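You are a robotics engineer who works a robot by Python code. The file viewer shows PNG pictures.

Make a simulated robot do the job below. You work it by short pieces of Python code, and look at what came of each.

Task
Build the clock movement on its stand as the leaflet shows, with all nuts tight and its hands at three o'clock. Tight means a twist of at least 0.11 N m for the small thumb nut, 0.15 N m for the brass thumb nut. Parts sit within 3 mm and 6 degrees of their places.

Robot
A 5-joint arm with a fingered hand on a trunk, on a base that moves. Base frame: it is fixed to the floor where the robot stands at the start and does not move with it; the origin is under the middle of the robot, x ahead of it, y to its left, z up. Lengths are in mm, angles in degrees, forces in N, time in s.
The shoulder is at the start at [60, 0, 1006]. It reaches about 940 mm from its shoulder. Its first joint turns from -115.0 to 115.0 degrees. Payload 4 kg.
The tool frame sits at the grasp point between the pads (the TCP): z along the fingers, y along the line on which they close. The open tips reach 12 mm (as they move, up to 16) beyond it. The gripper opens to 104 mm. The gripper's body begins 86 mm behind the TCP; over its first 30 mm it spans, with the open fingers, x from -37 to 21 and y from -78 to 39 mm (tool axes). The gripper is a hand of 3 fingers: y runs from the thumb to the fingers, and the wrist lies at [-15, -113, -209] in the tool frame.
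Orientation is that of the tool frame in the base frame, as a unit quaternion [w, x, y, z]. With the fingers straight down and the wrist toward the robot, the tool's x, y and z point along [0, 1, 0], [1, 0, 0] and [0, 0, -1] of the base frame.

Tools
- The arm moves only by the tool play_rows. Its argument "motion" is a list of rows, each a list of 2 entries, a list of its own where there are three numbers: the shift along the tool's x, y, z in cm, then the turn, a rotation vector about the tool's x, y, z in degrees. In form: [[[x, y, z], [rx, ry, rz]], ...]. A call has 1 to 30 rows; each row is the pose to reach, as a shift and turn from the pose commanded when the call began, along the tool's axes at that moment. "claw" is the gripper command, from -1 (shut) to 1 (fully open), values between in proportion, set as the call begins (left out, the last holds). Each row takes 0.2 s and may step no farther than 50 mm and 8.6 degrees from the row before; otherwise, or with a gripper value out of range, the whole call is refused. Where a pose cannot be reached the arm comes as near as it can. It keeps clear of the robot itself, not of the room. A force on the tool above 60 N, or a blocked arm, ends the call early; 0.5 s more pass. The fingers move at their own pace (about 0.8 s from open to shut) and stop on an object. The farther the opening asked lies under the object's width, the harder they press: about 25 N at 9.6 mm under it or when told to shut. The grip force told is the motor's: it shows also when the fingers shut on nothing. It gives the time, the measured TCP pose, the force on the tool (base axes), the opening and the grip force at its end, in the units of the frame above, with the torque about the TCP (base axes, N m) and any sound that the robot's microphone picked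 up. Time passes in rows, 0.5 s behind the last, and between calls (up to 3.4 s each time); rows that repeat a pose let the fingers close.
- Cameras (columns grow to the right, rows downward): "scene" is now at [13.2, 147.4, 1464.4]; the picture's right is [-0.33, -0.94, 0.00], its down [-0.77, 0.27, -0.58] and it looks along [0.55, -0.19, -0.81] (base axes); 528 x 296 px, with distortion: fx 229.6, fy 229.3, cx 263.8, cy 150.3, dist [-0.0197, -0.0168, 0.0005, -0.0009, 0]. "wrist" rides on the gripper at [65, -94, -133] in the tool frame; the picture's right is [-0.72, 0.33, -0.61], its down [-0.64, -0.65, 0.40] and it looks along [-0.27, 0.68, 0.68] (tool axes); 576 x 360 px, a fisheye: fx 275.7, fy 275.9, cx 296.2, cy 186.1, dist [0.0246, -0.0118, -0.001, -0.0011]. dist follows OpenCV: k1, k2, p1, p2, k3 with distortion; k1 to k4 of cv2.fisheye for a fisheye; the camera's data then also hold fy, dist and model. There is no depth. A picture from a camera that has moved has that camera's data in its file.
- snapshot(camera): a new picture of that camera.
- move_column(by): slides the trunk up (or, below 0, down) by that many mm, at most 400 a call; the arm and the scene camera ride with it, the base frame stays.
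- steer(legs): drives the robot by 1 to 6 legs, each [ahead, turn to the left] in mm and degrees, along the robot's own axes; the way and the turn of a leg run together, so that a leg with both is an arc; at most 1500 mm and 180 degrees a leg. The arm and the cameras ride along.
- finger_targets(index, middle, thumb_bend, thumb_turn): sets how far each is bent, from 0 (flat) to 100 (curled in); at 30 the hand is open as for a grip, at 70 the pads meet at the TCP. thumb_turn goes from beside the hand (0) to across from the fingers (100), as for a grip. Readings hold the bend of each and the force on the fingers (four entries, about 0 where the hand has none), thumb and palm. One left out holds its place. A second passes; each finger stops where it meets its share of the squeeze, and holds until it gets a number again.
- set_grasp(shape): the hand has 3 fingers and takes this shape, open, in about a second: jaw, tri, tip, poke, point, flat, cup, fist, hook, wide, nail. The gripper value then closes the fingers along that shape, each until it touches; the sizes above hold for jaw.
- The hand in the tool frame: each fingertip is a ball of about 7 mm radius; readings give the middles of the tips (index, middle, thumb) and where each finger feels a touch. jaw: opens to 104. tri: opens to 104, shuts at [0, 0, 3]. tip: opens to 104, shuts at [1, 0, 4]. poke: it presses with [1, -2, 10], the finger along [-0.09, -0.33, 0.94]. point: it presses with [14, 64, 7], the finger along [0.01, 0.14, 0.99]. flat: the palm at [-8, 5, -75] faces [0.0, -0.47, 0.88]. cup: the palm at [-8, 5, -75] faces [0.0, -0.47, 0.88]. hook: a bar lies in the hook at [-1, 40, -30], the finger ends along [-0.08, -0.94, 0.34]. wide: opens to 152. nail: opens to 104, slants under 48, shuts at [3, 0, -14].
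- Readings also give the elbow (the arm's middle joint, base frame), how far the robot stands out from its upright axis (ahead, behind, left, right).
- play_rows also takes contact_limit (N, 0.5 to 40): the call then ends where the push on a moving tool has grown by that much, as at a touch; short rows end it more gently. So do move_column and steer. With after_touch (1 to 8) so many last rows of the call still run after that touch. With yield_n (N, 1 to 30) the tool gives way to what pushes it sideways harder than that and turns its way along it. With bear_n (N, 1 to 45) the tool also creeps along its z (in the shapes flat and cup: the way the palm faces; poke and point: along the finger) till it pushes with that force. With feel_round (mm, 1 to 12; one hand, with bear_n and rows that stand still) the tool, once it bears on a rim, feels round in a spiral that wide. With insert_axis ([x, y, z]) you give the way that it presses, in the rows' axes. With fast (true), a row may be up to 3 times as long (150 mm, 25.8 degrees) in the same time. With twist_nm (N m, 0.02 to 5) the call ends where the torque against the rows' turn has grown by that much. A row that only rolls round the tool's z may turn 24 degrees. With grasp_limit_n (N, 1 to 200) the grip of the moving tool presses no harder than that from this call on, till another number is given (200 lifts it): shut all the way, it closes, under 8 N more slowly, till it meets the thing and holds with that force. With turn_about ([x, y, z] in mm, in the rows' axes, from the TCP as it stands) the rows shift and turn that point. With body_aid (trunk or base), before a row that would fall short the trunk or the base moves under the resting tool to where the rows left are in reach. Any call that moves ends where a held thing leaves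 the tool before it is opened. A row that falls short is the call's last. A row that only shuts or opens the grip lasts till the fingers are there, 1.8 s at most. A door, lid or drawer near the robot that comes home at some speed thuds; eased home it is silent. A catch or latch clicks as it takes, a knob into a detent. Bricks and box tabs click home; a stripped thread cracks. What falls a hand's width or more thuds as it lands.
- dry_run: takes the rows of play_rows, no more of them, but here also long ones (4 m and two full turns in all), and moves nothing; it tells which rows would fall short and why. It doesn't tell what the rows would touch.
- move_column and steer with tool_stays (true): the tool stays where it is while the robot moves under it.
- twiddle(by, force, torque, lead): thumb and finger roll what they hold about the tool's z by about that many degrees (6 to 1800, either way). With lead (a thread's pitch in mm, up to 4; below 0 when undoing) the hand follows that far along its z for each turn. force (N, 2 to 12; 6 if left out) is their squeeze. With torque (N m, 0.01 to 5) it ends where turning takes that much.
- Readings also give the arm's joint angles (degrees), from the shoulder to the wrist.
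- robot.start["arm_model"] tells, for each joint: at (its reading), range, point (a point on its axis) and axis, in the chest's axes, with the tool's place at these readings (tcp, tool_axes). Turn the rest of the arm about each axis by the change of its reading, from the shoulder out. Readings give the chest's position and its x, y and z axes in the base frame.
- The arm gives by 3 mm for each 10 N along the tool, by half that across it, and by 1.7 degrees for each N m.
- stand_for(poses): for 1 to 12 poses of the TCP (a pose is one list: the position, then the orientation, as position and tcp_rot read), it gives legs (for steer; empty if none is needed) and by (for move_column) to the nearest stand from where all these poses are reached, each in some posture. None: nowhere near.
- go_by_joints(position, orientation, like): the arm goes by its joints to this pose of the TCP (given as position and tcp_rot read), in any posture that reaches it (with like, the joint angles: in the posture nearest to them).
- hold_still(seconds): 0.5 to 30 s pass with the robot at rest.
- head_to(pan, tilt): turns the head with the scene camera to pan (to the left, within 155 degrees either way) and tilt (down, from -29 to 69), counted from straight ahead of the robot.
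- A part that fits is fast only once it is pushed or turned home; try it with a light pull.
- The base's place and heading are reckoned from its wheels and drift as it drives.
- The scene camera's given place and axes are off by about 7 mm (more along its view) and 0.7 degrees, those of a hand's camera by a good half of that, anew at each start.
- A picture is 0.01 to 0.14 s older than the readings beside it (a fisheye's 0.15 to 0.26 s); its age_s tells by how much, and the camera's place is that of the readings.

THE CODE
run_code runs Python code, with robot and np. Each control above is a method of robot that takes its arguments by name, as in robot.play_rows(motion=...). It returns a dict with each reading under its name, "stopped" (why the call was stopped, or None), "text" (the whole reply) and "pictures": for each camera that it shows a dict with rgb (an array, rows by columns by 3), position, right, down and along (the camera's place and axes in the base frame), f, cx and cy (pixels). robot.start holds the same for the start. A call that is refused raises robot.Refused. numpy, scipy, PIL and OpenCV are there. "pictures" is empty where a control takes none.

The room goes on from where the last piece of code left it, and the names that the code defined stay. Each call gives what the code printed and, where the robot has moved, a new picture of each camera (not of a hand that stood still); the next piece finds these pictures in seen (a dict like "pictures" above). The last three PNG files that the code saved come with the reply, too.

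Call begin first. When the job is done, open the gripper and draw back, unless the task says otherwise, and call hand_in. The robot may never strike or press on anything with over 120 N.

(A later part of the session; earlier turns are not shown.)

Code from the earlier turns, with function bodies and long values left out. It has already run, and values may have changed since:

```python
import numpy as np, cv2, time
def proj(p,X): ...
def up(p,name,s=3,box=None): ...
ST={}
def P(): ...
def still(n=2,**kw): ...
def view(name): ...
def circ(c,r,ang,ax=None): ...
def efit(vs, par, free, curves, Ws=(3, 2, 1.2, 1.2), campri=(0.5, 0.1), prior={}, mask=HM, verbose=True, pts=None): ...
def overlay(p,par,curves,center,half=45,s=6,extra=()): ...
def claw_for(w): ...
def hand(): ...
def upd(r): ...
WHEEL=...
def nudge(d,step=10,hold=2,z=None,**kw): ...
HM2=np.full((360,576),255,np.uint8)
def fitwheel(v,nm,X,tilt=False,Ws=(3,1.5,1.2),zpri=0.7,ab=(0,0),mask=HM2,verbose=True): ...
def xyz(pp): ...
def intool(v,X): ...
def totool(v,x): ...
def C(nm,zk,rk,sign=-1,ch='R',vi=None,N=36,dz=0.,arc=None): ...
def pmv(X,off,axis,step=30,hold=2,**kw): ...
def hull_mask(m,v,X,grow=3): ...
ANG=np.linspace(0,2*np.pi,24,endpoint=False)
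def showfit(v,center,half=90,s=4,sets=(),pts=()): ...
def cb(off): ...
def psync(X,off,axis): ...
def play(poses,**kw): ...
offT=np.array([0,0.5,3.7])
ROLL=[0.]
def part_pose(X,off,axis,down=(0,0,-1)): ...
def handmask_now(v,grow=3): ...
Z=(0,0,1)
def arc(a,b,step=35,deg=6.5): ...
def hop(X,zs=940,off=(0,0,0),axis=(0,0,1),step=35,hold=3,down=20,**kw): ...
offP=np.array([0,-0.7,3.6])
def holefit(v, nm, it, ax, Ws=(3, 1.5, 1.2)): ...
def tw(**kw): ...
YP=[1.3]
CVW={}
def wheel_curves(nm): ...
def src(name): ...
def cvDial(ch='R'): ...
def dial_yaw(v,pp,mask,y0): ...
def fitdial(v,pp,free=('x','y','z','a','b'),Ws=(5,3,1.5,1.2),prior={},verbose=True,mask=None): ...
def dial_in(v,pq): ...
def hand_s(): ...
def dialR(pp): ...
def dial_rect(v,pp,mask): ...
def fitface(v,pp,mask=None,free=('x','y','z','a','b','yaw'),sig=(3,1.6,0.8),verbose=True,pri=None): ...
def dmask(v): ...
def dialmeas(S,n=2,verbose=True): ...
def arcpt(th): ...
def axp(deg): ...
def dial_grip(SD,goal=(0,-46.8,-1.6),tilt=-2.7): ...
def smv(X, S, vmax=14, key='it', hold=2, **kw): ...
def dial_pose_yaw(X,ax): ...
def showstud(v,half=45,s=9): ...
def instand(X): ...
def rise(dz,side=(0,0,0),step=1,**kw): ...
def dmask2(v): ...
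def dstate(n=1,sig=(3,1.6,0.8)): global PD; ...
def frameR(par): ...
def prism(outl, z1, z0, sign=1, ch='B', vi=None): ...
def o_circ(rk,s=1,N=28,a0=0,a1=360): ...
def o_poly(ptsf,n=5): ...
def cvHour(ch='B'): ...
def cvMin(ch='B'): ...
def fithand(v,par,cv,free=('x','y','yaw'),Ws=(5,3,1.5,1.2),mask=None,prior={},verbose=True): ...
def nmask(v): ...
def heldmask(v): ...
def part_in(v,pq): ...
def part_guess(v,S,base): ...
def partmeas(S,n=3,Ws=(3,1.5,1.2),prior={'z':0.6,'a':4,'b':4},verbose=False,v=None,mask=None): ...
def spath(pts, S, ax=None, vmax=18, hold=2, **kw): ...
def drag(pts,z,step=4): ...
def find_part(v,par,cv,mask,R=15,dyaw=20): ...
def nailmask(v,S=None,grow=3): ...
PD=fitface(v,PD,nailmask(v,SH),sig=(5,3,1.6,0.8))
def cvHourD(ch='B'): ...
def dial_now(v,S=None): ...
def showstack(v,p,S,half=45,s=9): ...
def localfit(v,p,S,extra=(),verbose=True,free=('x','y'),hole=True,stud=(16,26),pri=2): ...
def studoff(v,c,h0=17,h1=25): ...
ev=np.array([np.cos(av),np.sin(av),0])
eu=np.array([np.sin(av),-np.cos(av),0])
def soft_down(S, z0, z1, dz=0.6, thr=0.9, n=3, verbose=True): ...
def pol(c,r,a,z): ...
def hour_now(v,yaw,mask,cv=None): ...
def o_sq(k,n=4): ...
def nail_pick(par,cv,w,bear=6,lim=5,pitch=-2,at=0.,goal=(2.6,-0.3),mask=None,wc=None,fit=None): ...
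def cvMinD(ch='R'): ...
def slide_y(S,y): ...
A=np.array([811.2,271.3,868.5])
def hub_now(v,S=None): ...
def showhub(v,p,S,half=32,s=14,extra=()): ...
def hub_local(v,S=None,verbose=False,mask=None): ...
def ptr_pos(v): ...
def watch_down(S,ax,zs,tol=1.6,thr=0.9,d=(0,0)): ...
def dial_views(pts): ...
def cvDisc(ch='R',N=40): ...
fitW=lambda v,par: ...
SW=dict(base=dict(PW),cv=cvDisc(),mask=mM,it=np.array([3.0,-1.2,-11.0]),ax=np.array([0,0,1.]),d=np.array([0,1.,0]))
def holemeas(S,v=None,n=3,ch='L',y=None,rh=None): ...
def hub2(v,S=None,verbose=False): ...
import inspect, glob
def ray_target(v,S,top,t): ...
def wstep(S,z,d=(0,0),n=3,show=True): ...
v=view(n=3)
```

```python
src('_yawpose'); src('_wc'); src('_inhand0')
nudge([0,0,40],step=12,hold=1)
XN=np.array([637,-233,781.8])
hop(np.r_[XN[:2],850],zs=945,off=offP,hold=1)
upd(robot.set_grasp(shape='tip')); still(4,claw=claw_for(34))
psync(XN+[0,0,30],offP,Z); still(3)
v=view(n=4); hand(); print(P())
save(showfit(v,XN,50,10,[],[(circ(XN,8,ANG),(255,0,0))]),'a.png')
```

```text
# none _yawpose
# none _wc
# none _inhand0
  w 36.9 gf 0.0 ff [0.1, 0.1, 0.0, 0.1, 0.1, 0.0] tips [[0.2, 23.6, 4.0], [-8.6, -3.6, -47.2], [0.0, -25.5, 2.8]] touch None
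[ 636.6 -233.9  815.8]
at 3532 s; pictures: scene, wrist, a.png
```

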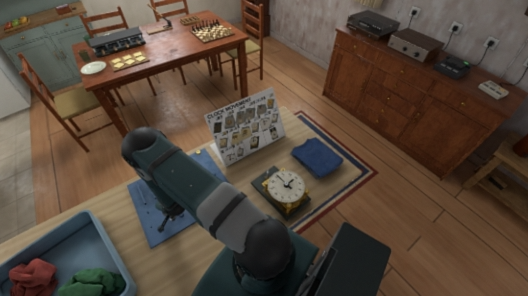

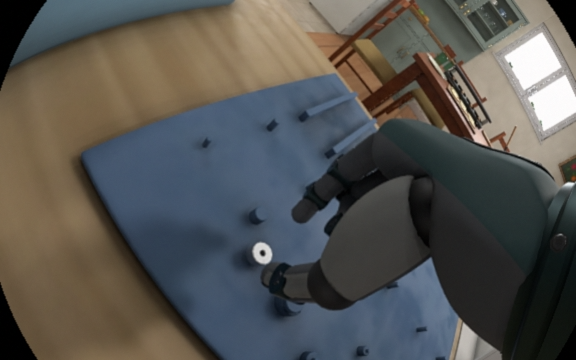

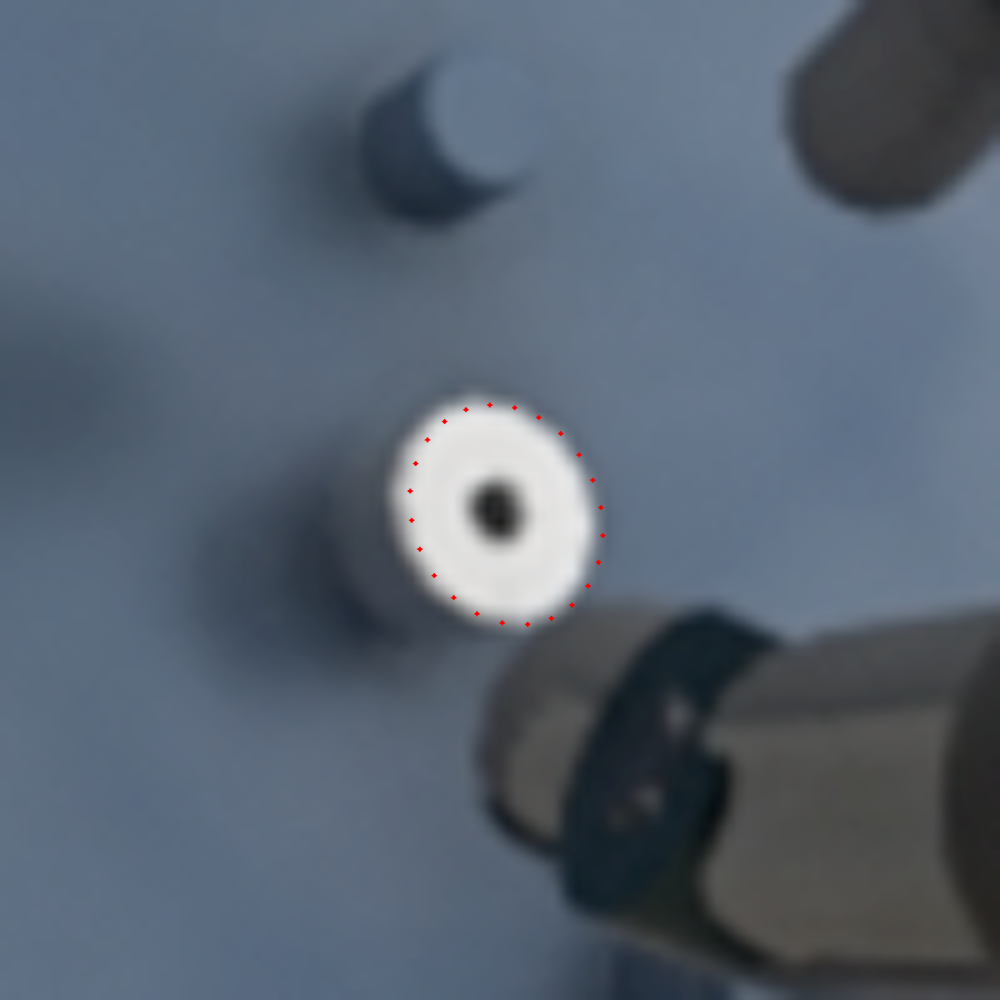

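```python
VS=[v]
still(3,claw=claw_for(30))
ey=ST['cmd'][1][:,1]; ex=ST['cmd'][1][:,0]
for d in (ex*30-ey*25+[0,0,30], -ex*0-ey*0+[0,0,18], ex*45+ey*20+[0,0,25]):
    pmv(XN+d,offP,Z,step=10,hold=3); VS.append(view(n=4)); VS[-1]['mask']=handmask_now(VS[-1])
ims=[]
for w in VS:
    u,vv=proj(w,XN-[0,0,5])[0]; u=int(u);vv=int(vv)
    a=up(w,None,9,(u-24,vv-24,u+24,vv+24)).astype(float); ims.append((255*(a/255)**0.55).astype(np.uint8))
save(np.hstack(ims),'a.png')
src('C')
```

```text
(vs, par, free, curves, Ws=(3, 2, 1.2, 1.2), campri=(0.5, 0.1), prior={}, mask=array([[0, 0, 0, ..., 0, 0, 0],
       [0, 0, 0, ..., 0, 0, 0],
       [0, 0, 0, ..., 0, 0, 0],
       ...,
       [0, 0, 0, ..., 0, 0, 0],
       [0, 0, 0, ..., 0, 0, 0],
       [0, 0, 0, ..., 0, 0, 0]], shape=(360, 576), dtype=uint8), verbose=True, pts=None)
(nm, zk, rk, sign=-1, ch='R', vi=None, N=36, dz=0.0, arc=None)
# lib15.py
at 3538 s; pictures: scene, wrist, a.png
```

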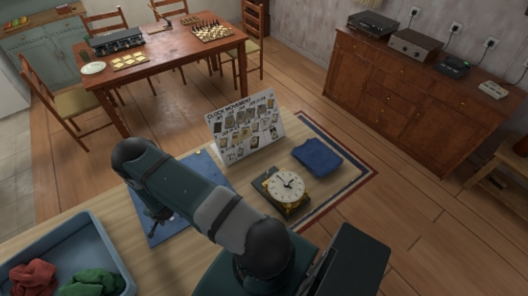

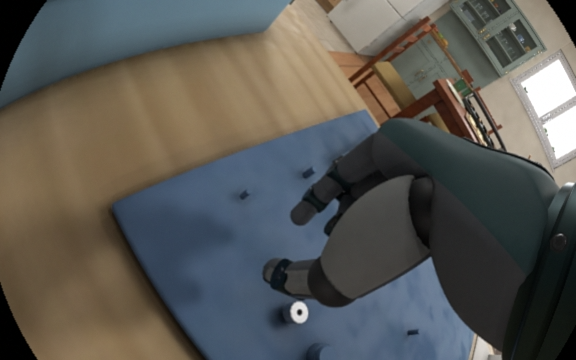

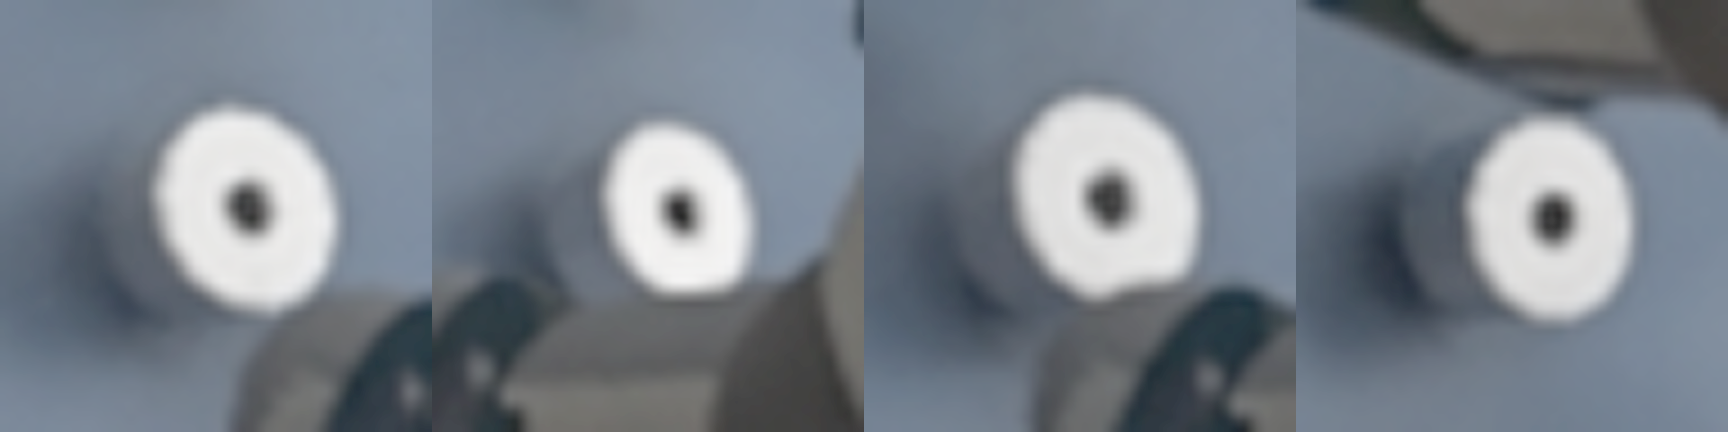

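```python
par=dict(x=XN[0],y=XN[1],z=XN[2],r=8.3,rh=2.1,a=0,b=0)
cvN=[C('','z','r',-1,'L',None,40),C('','z','rh',1,'L',None,20)]
for w in VS: 
    if 'mask' not in w: w['mask']=HM2
pp,_,_,O=efit(VS,par,['x','y','z','r','rh'],cvN,Ws=(4,2.5,1.5,1.2),mask=HM2)
print(pp)
ims=[]
for w in VS:
    c=xyz(pp)
    ims.append(showfit(w,c-[0,0,5],24,9,[(pp,cvN,(255,0,0))],[(circ(c-[0,0,8],8.2,ANG[::2]),(0,255,0)),(circ(c-[0,0,12],8.2,ANG[::2]),(255,255,0))]))
save(np.hstack(ims),'a.png')
```

```text
x=638.54±1.47 y=-234.05±0.57 z=783.14±2.03 r=7.82±0.11 rh=2.13±0.05 | n 236 med 0.10
{'x': 638.5386661727371, 'y': -234.049418773092, 'z': 783.1437104346105, 'r': 7.8230935753195, 'rh': 2.1284640928319445, 'a': 0, 'b': 0}
at 3538 s; pictures: a.png
```

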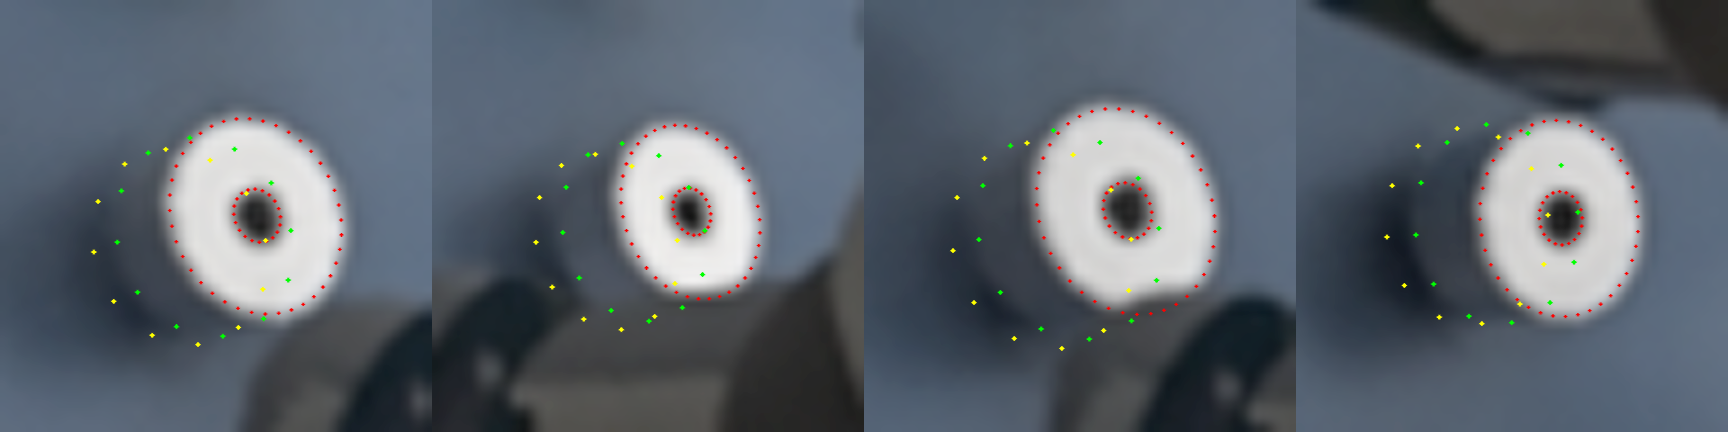

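```python
WHEEL['snut']={'top':7.9,'ch':'L','hole':2.15,'rings':[],'L':12,'R':[(0,8.1),(-9,8.1)]}
CVW['snut']=[C('','z',7.9,-1,'L',None,40),C('','z',2.15,1,'L',None,20)]
X=np.array([637.3,-233.2,781.4]); nm='snut'
still(2,claw=claw_for(26)); pmv(X+[0,0,22],offP,Z,step=10,hold=3)
v=view(n=2); pq=fitwheel(v,nm,X,mask=handmask_now(v,1),Ws=(4,3,1.5,1.2),zpri=0.3); im1=overlay(v,pq,wheel_curves(nm),xyz(pq),40,7); X[:2]=xyz(pq)[:2]
d=X-totool(v,offP); print('d',d); pmv(cb(offP)+[d[0],d[1],0],offP,Z,hold=0)
r=nudge([0,0,782.8-ST['cmd'][0][2]],step=5,contact_limit=2.5,hold=3); hand(); print(r['stopped'])
v=view(n=2); pq=fitwheel(v,nm,X,mask=handmask_now(v,0),zpri=0.3); it=intool(v,xyz(pq)); print('  in tool',it,P())
save(np.hstack([im1,overlay(v,pq,wheel_curves(nm),xyz(pq),40,7)]),'a.png')
```

```text
x=637.31±0.22 y=-233.01±0.09 z=781.39±0.30 | n 47 med 0.09
d [ -0.02   0.02 -22.35]
  w 25.0 gf 0.0 ff [0.0, 0.0, 0.0, 0.0, 0.0, 0.0] tips [[0.3, 19.4, 3.9], [-9.2, -3.4, -46.7], [0.3, -20.3, 3.5]] touch None
None
x=638.00±0.26 y=-234.21±0.10 z=781.42±0.29 | n 49 med 0.24
  in tool [ 1.39 -0.41  1.38] [ 637.6 -232.7  782.8]
at 3543 s; pictures: scene, wrist, a.png
```

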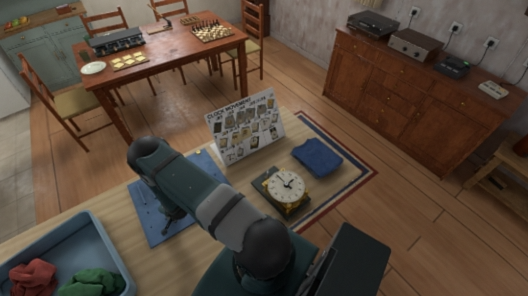

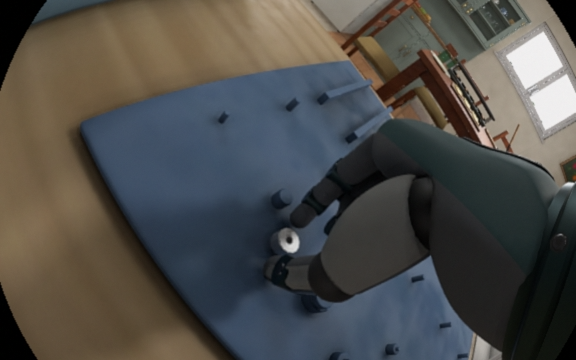

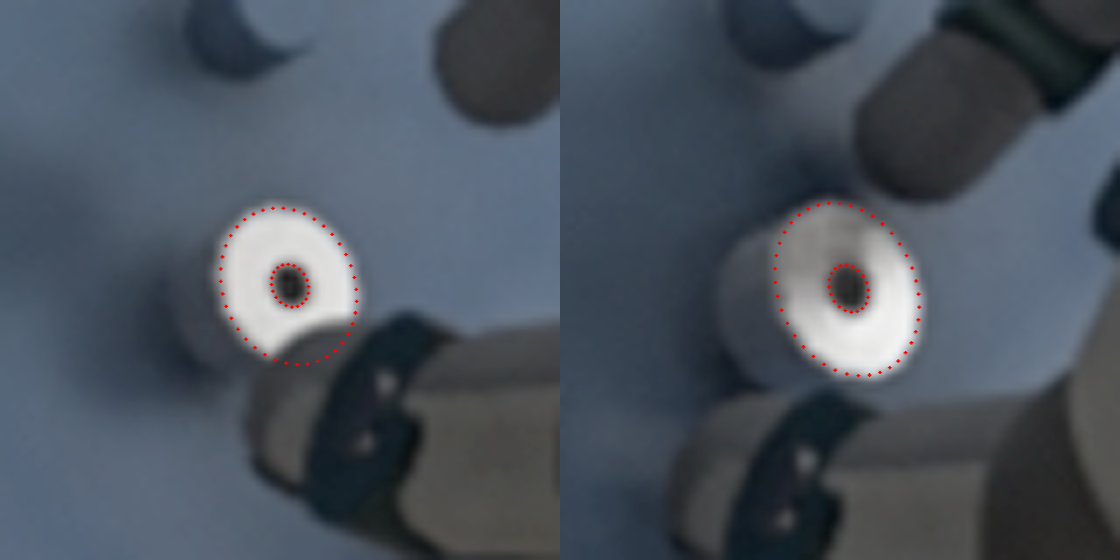

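```python
d=totool(v,it)-totool(v,[-0.1,-0.5,0.3]); nudge(d,hold=3)
v=view(n=2); pq=fitwheel(v,nm,X,mask=handmask_now(v,0),zpri=0.3); it=intool(v,xyz(pq)); print('  in tool',it,P()); hand()
if abs(it[0]+0.1)>0.5:
    d=totool(v,it)-totool(v,[-0.1,it[1],it[2]]); nudge(d,hold=3); it[0]=-0.1
still(7,claw=claw_for(5),grasp_limit_n=5); hand()
v1=view(n=2); pq1=fitwheel(v1,nm,X,mask=handmask_now(v1,0),zpri=0.3); it=intool(v1,xyz(pq1)); print(it)
r=nudge([0,0,20],step=4,hold=2,contact_limit=4); hand()
v=view(n=3); pq=holefit(v,nm,it,Z); print(intool(v,xyz(pq)))
save(np.hstack([overlay(v1,pq1,wheel_curves(nm),xyz(pq1),40,9),overlay(v,pq,wheel_curves(nm),xyz(pq),40,9)]),'a.png')
```

```text
x=637.71±0.26 y=-234.13±0.10 z=781.40±0.29 | n 47 med 0.22
  in tool [-0.23 -0.37  0.41] [ 637.8 -234.1  781.9]
  w 25.0 gf 0.0 ff [0.0, 0.0, 0.1, 0.0, 0.1, 0.0] tips [[0.3, 19.4, 3.9], [-9.2, -3.4, -46.7], [0.3, -20.3, 3.5]] touch None
  w 5.0 gf 1.1 ff [3.4, 0.0, 0.0, 0.1, 2.8, 0.0] tips [[0.9, 9.9, 5.0], [-8.9, -3.4, -52.3], [0.5, -16.0, 2.7]] touch [[0.1, 5.7, 5.5], None, [-2.5, -9.6, 3.7]]
x=638.59±0.29 y=-233.08±0.17 z=781.40±0.30 | n 24 med 0.31
[-0.95 -1.55  0.65]
  w 6.8 gf 2.9 ff [4.3, 0.0, 0.1, 0.0, 3.9, 0.1] tips [[0.9, 9.9, 5.0], [-8.9, -3.4, -52.3], [0.8, -16.4, 4.7]] touch [[0.1, 5.2, 5.2], None, [-1.3, -10.0, 4.1]]
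[-0.94 -1.52  0.65]
at 3548 s; pictures: scene, wrist, a.png
```

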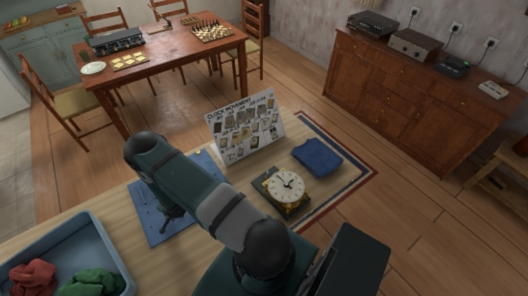

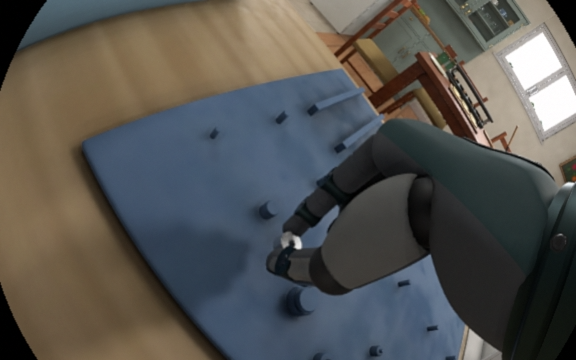

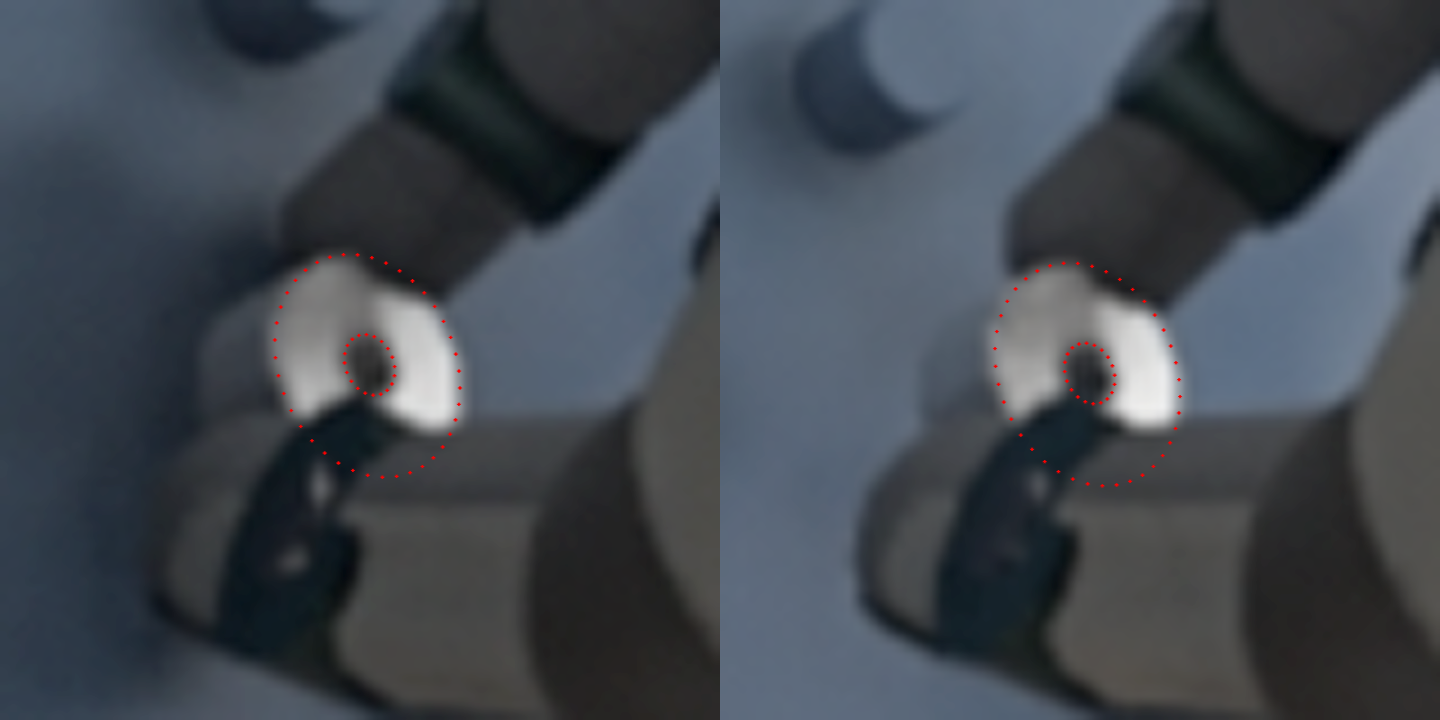

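```python
SN=dict(it=np.array([-0.94,-1.52,0.65]),ax=np.array([0,0,1.]))
SN['bot']=SN['it']+12*SN['ax']
def shownut(v,S,top=None,half=32,s=10,r=7.95,extra=()):
    c=totool(v,S['it']); R_=v['tool'][1]
    ring=lambda z,r_,n=24: np.array([totool(v,S['it']+S['ax']*z+r_*np.array([np.cos(a),np.sin(a),0])) for a in np.linspace(0,2*np.pi,n,endpoint=False)])
    pts=[(ring(0,r),(255,0,0)),(ring(0,2.15,10),(255,0,0)),(ring(9,r),(255,128,0)),(ring(12,2.15,10),(255,255,0))]+list(extra)
    if top is not None: pts+=[(circ(top,2,ANG[::2]),(0,255,255)),(circ(top-[0,0,11.6],2,ANG[::3]),(0,255,255)),(circ(top-[0,0,11.6],9.1,ANG),(0,255,0))]
    return showfit(v,totool(v,S['it']+S['ax']*8),half,s,[],pts)
im0=shownut(v,SN)
a=cb(SN['it']); ST_=np.array([810.7,272.4,896.3])
pts=[a+[0,0,30],a+[0,0,100]]+arc(np.r_[a[:2],935],np.r_[ST_[:2],935],30)
r=spath(pts,SN,vmax=28,hold=1); hand(); print(r['stopped'])
psync(ST_+[0,0,12],SN['bot'],Z); still(3); hand()
v=view(n=3); save(np.hstack([im0,shownut(v,SN,ST_)]),'a.png')
```

```text
w 7.4 gf 3.1 ff [4.7, 0.0, 0.1, 0.0, 4.2, 0.0] tips [[0.9, 9.9, 5.0], [-10.0, -4.3, -53.1], [1.2, -14.6, 2.5]] touch [[0.7, 5.9, 4.2], None, [-1.3, -9.3, 3.0]]
None
  w 7.4 gf 3.1 ff [4.6, 0.0, 0.0, 0.1, 4.3, 0.0] tips [[0.9, 9.9, 5.0], [-10.0, -4.3, -53.1], [1.2, -14.6, 2.5]] touch [[-0.1, 5.7, 3.5], None, [-1.5, -9.3, 2.7]]
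at 3556 s; pictures: scene, wrist, a.png
```

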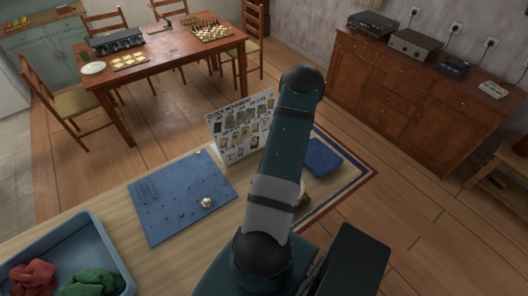

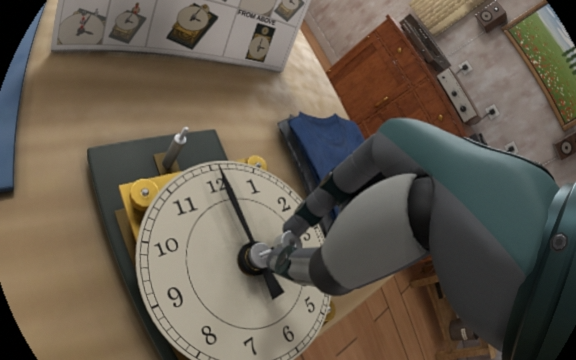

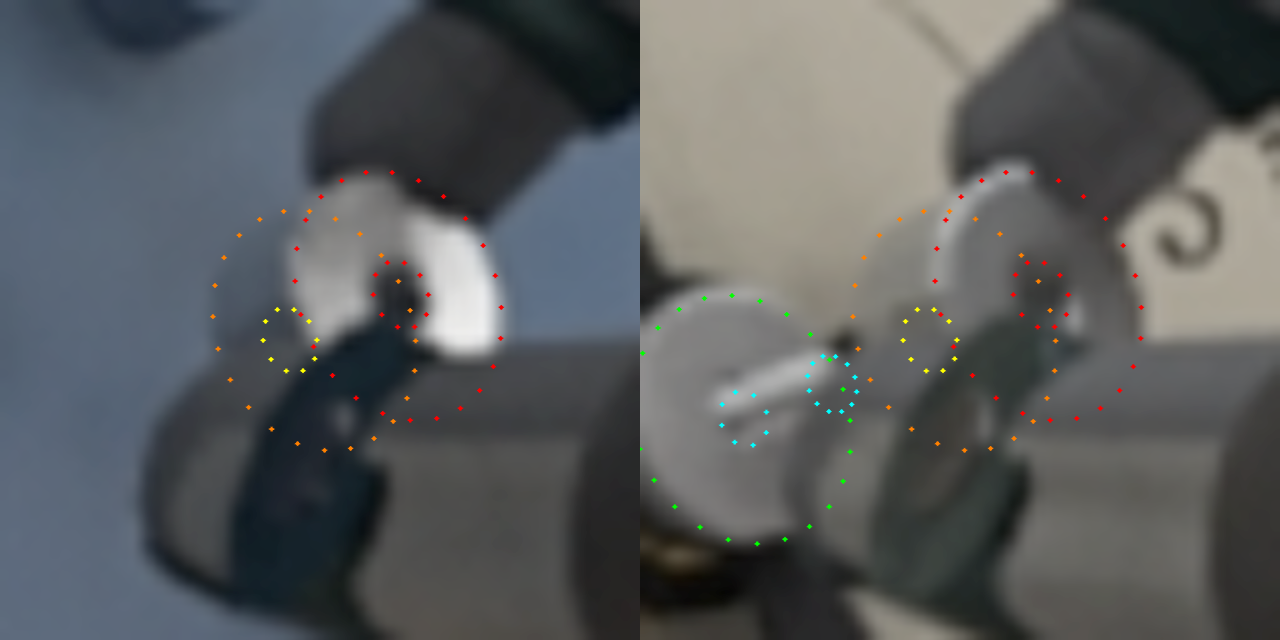

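```python
def hub3(v,S=None,verbose=False):
    m=handmask_now(v,4)
    if S is not None: hull_mask(m,v,np.vstack([circ(totool(v,S['it']),12,ANG),circ(totool(v,S['bot']),12,ANG)]),3)
    hull_mask(m,v,np.vstack([circ(A+[0,0,6],14,ANG),circ(A+eu*48+[0,0,6],7,ANG),circ(A+[0,0,28],10,ANG)]),3); hull_mask(m,v,np.vstack([circ(A-ev*32+[0,0,12],8,ANG),circ(A+ev*76+[0,0,12],5,ANG)]),3)
    p=fitface(v,PD,m,free=('x','y','z','yaw'),sig=(2,0.8),verbose=verbose); return dict(p,x=p['x']-1.2,y=p['y']+0.6)
Ts=[];ims=[]
for h in (12,7,4):
    if Ts: pmv(np.mean(Ts,0)+[0,0,h],SN['bot'],Z,step=3,hold=3)
    v=view(n=3); p=hub3(v,SN); top=xyz(p)+[0,0,27.8]; d=top-totool(v,SN['bot']); Ts.append(cb(SN['bot'])+d); print(top,d,Ts[-1]); ims.append(shownut(v,SN,top,30,10))
save(np.hstack(ims),'a.png'); hand()
```

```text
[810.38 272.65 896.15] [ -0.04   0.21 -11.98] [810.66 272.61 896.32]
[810.09 272.4  896.1 ] [ 0.04  0.2  -7.48] [810.71 272.81 895.84]
[809.98 272.86 895.41] [ 0.12  0.11 -4.81] [810.81 272.83 895.27]
  w 7.4 gf 3.3 ff [4.6, 0.0, 0.1, 0.1, 4.3, 0.0] tips [[0.9, 9.9, 5.0], [-10.0, -4.3, -53.1], [1.2, -14.6, 2.5]] touch [[0.1, 5.4, 4.5], None, [-1.7, -9.7, 2.6]]
at 3559 s; pictures: scene, wrist, a.png
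```

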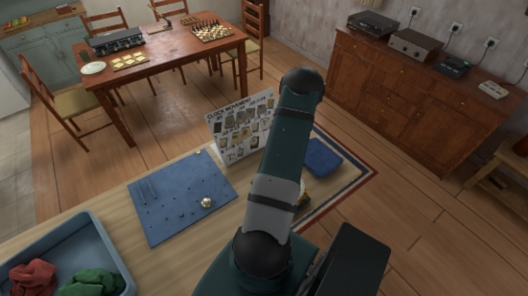

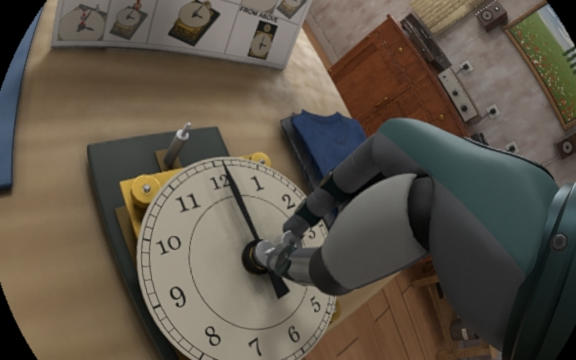

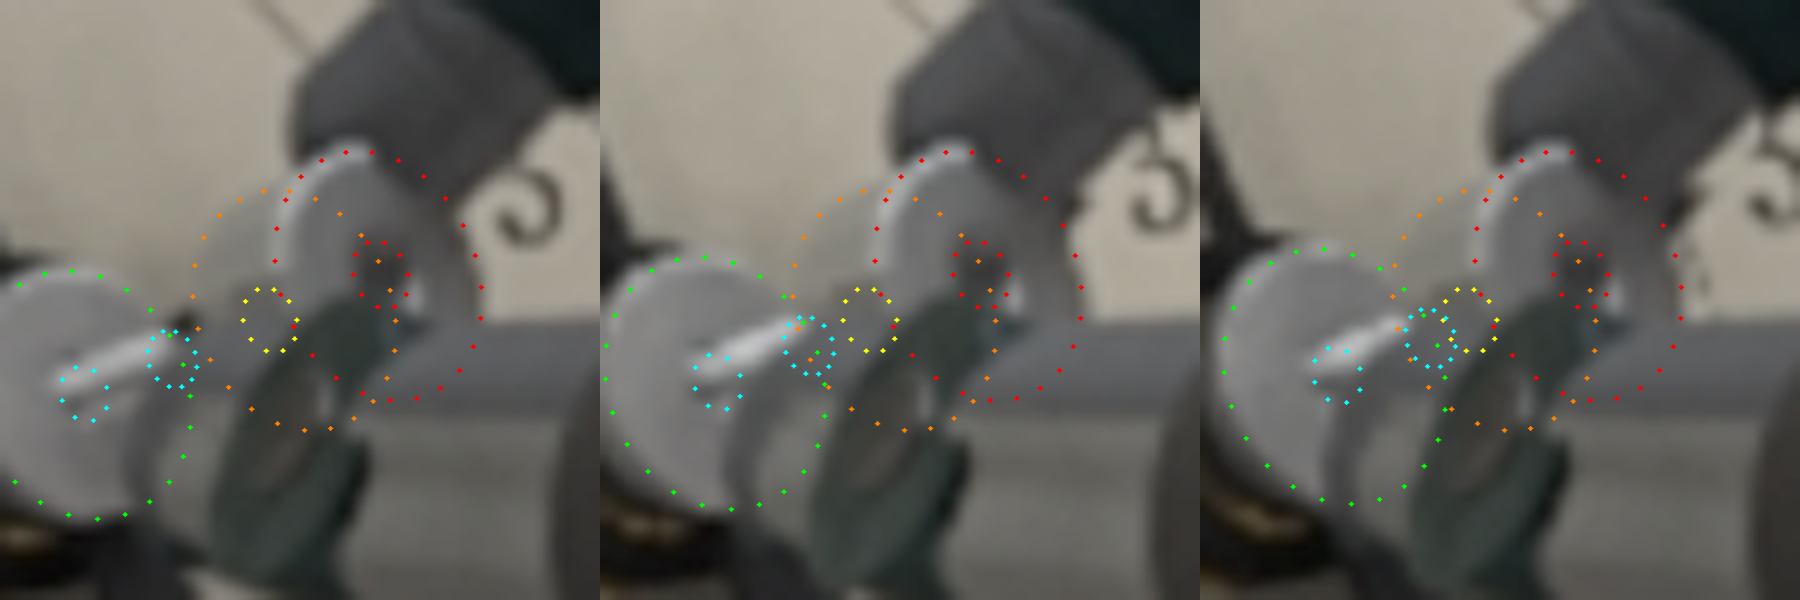

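```python
SN['T']=np.array([810.75,272.75,896.0])
z,ok=soft_down(SN,2,-4,dz=0.8,thr=1.0)
v=view(n=3); p=hub3(v,SN); top=xyz(p)+[0,0,27.8]; print(intool(v,top)-SN['bot']); save(shownut(v,SN,top,34,13),'a.png'); hand()
```

```text
z 2.0 [-0.09 -0.3  -0.17] [4.6, 4.4]
   z 1.2 [ 0.21 -0.22 -0.22] [4.6, 4.3]
   z 0.4 [ 0.   -0.07 -0.14] [4.7, 4.3]
   z -0.4 [-0.02 -0.24  0.  ] [4.6, 4.2]
   z -1.2 [-0.19  0.14  0.08] [4.6, 4.3]
   z -2.0 [-0.18 -0.11  0.  ] [4.6, 4.3]
   z -2.8 [-0.07 -0.08 -0.2 ] [4.6, 4.3]
   z -3.6 [-0.45  0.39 -0.63] [4.6, 4.3]
[-0.23 -0.51 -4.14]
  w 7.4 gf 3.1 ff [4.6, 0.0, 0.0, 0.1, 4.3, 0.1] tips [[0.9, 9.9, 5.0], [-10.0, -4.3, -53.1], [1.2, -14.6, 2.5]] touch [[0.3, 6.3, 4.3], None, [-1.0, -9.3, 3.4]]
at 3566 s; pictures: scene, wrist, a.png
```

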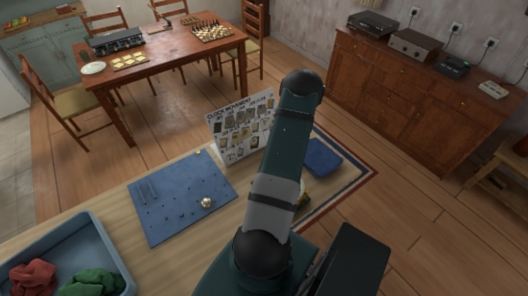

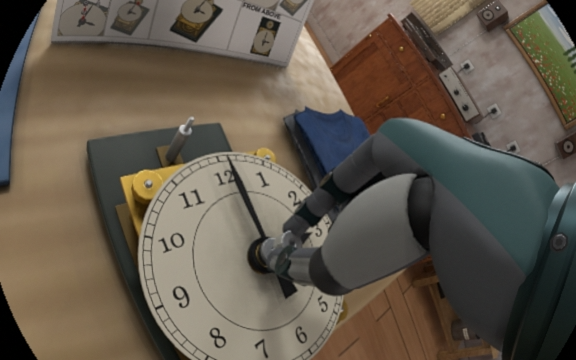

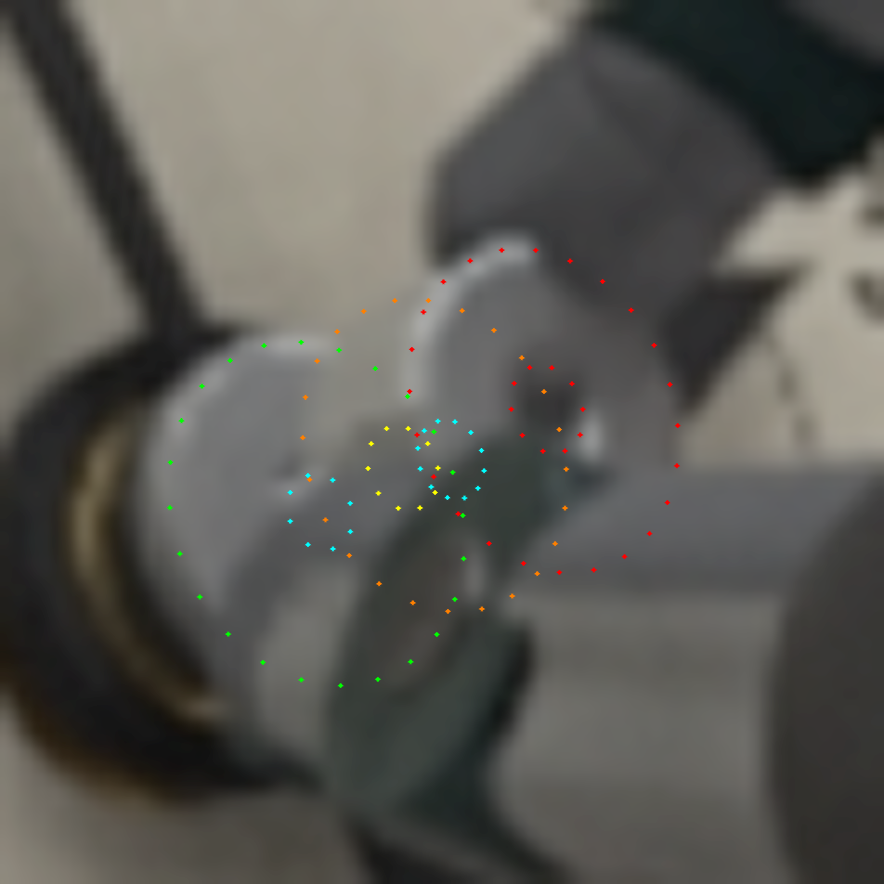

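```python
z,ok=soft_down(SN,-4.4,-12.5,dz=0.8,thr=1.0)
v=view(n=3); p=hub3(v,SN); top=xyz(p)+[0,0,27.8]; print(intool(v,top)-SN['bot']); save(shownut(v,SN,top,34,13),'a.png'); hand()
```

```text
z -4.4 [ 0.22 -0.07 -0.27] [4.7, 4.3]
   z -5.2 [ 0.16  0.01 -0.08] [4.6, 4.2]
   z -6.0 [ 0.24 -0.11 -0.14] [4.6, 4.2]
   z -6.8 [0.19 0.15 0.11] [4.7, 4.3]
   z -7.6 [ 0.38 -0.19 -0.43] [4.4, 4.4]
   z -8.4 [ 0.7   0.09 -0.71] [4.0, 4.4]
   z -9.2 [ 0.6  -0.64 -0.24] [4.2, 4.4]
   z -10.0 [-0.1  -0.18  1.43] [4.6, 4.6]
[-0.01 -0.36 -9.96]
  w 7.4 gf 3.1 ff [4.6, 0.0, 0.0, 0.0, 4.6, 0.0] tips [[0.9, 9.9, 5.0], [-10.0, -4.3, -53.1], [1.2, -14.6, 2.5]] touch [[-0.6, 5.2, 5.0], None, [-1.1, -8.6, 3.4]]
at 3573 s; pictures: scene, wrist, a.png
```

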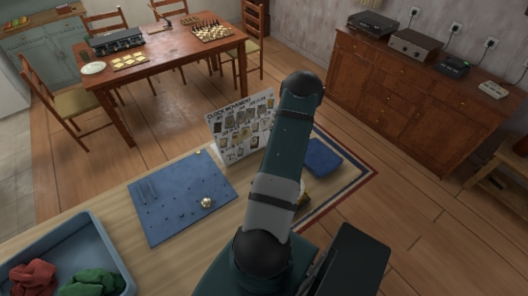

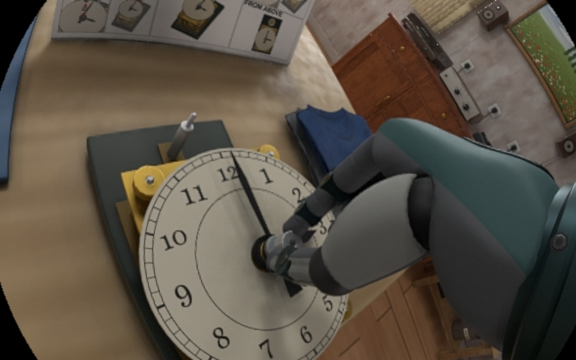

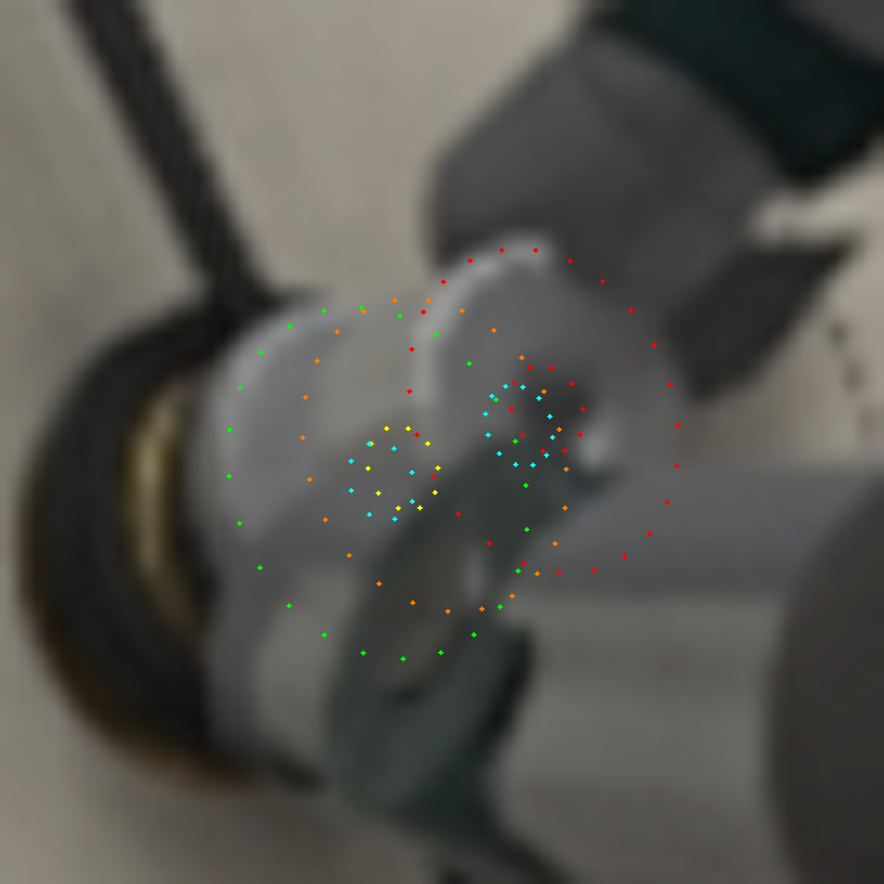

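```python
still(3,claw=claw_for(22)); 
v=view(n=3); d=totool(v,[-0.9,-1.5,0.5])-totool(v,[-0.1,-0.7,0.5]); nudge(d,hold=3); v0=view(n=3); hand()
r=tw(by=360,force=6,torque=0.04,lead=0.1); hand()
v=view(n=3)
save(np.hstack([gain(up(w,None,5,(200,135,370,315)),1.3) for w in (v0,v)]),'a.png')
```

```text
w 20.6 gf 0.1 ff [0.1, 0.1, 0.1, 0.1, 0.0, 0.0] tips [[-0.3, 19.5, 4.3], [-8.1, -3.9, -47.4], [-0.1, -18.7, 2.7]] touch None
{'stopped': None, 'clock': 3596.5, 'position': [809.3, 272.1, 898.5], 'mean force': [-0.08, -0.41, 0.01], 'moment': [0.04, -0.03, -0.02], 'fingers rolled': 359.0, 'strokes': 9}
  w 17.4 gf 0.1 ff [0.0, 0.0, 0.0, 0.1, 0.1, 0.0] tips [[3.9, 14.3, 3.8], [-7.6, -3.8, -50.1], [-3.2, -18.9, 4.0]] touch None
at 3596 s; pictures: scene, wrist, a.png
```

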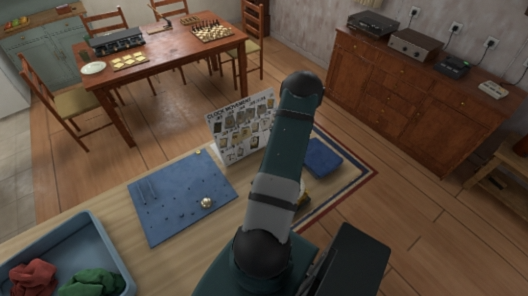

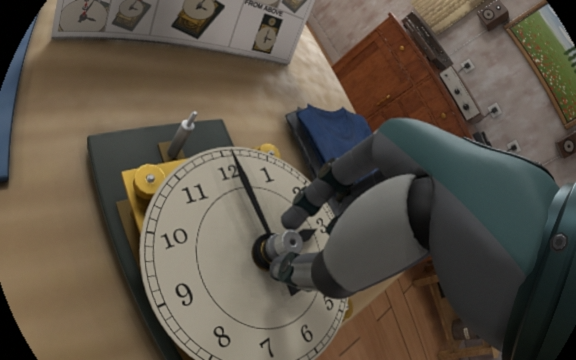

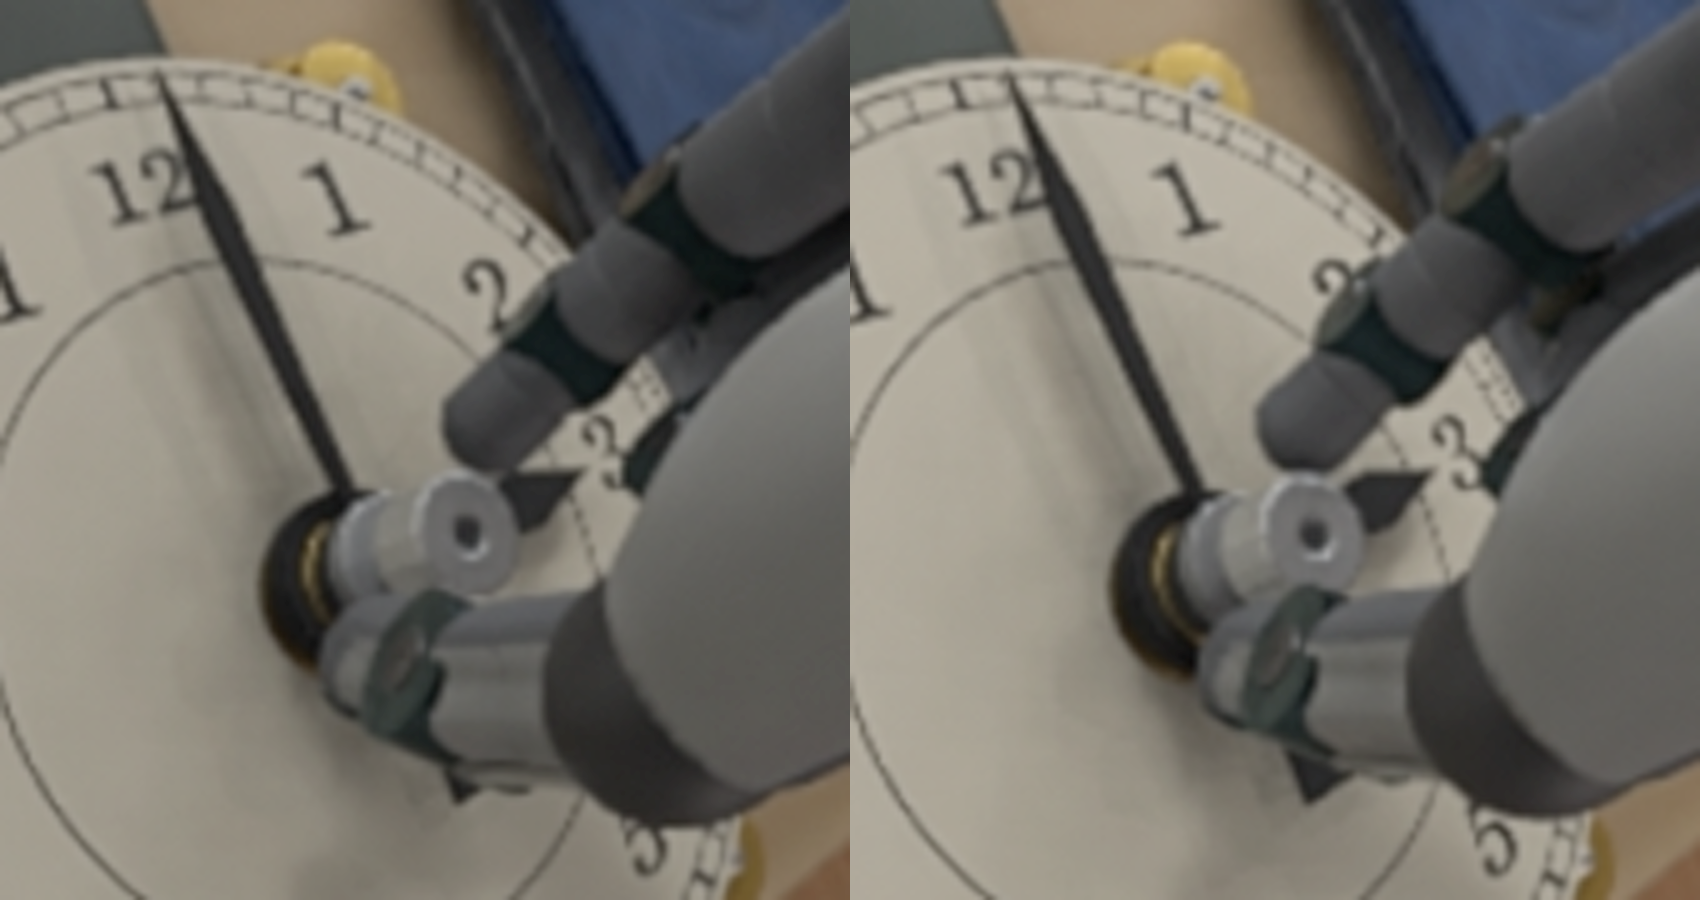

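```python
VV=[v0,v]
for i in range(2):
    r=tw(by=400,force=6,torque=0.04,lead=0.1); hand()
    v=view(n=3); VV.append(v)
    if r['stopped'] or r['fingers rolled']<380: break
save(np.hstack([gain(up(w,None,9,(245,215,315,280)),1.3) for w in VV[-3:]])[:,:1800],'a.png')
save(gain(up(v,None,5,(200,135,370,315)),1.3),'b.png'); print(r['text'][:600])
```

```text
{'stopped': None, 'clock': 3620.9, 'position': [809.6, 272.2, 898.3], 'mean force': [1.07, -1.63, 0.21], 'moment': [0.01, 0.03, 0.01], 'fingers rolled': 402.0, 'strokes': 11}
  w 16.0 gf 0.0 ff [0.0, 0.0, 0.1, 0.0, 0.0, 0.1] tips [[4.3, 15.8, 3.8], [-9.3, -2.2, -49.2], [-4.0, -17.1, 4.8]] touch None
{'stopped': 'the twist at the wrist rose to the torque asked for', 'clock': 3662.8, 'position': [805.3, 255.9, 895.2], 'moment': [0.01, -0.02, 0.05], 'fingers rolled': 232.0, 'strokes': 6}
  w 32.4 gf 0.1 ff [0.1, 0.0, 0.1, 0.0, 0.0, 0.1] tips [[0.4, 23.1, 4.0], [-8.8, -3.7, -47.0], [0.3, -23.3, 2.7]] touch None
clock: 3662.8
position: [805.3, 255.9, 895.2]
tcp_rot: [0.015, -0.384, 0.923, 0.002]
ft_force: [0.0, 0.6, -0.5]
moment: [0.01, -0.02, 0.05]
grip_width: 32.4
grip_force: 0.1
shape: tip
bend: [57.0, 93.0, 58.0, 100.0]
finger forces: [0.1, 0.0, 0.1, 0.0, 0.0, 0.1]
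fingertips: [[0.4, 23.1, 4.0], [-8.8, -3.7, -47.0], [0.3, -23.3, 2.7]]
joint angles: [69.7, 57.8, 0.0, 128.9, 0.0, -43.2, -2.8]
elbow: [887.9, 186.7, 1463.2]
trunk travel left (down, up): [-827.0, 163.0]
robot x, y, heading: [1147.5, -17.1, -157.7]
stands out: [286.0, 286.0, 326.0, 431.0]
chest position: [1152.8, -14.4, 1313.5]
chest ax
at 3663 s; pictures: scene, wrist, a.png, b.png
```

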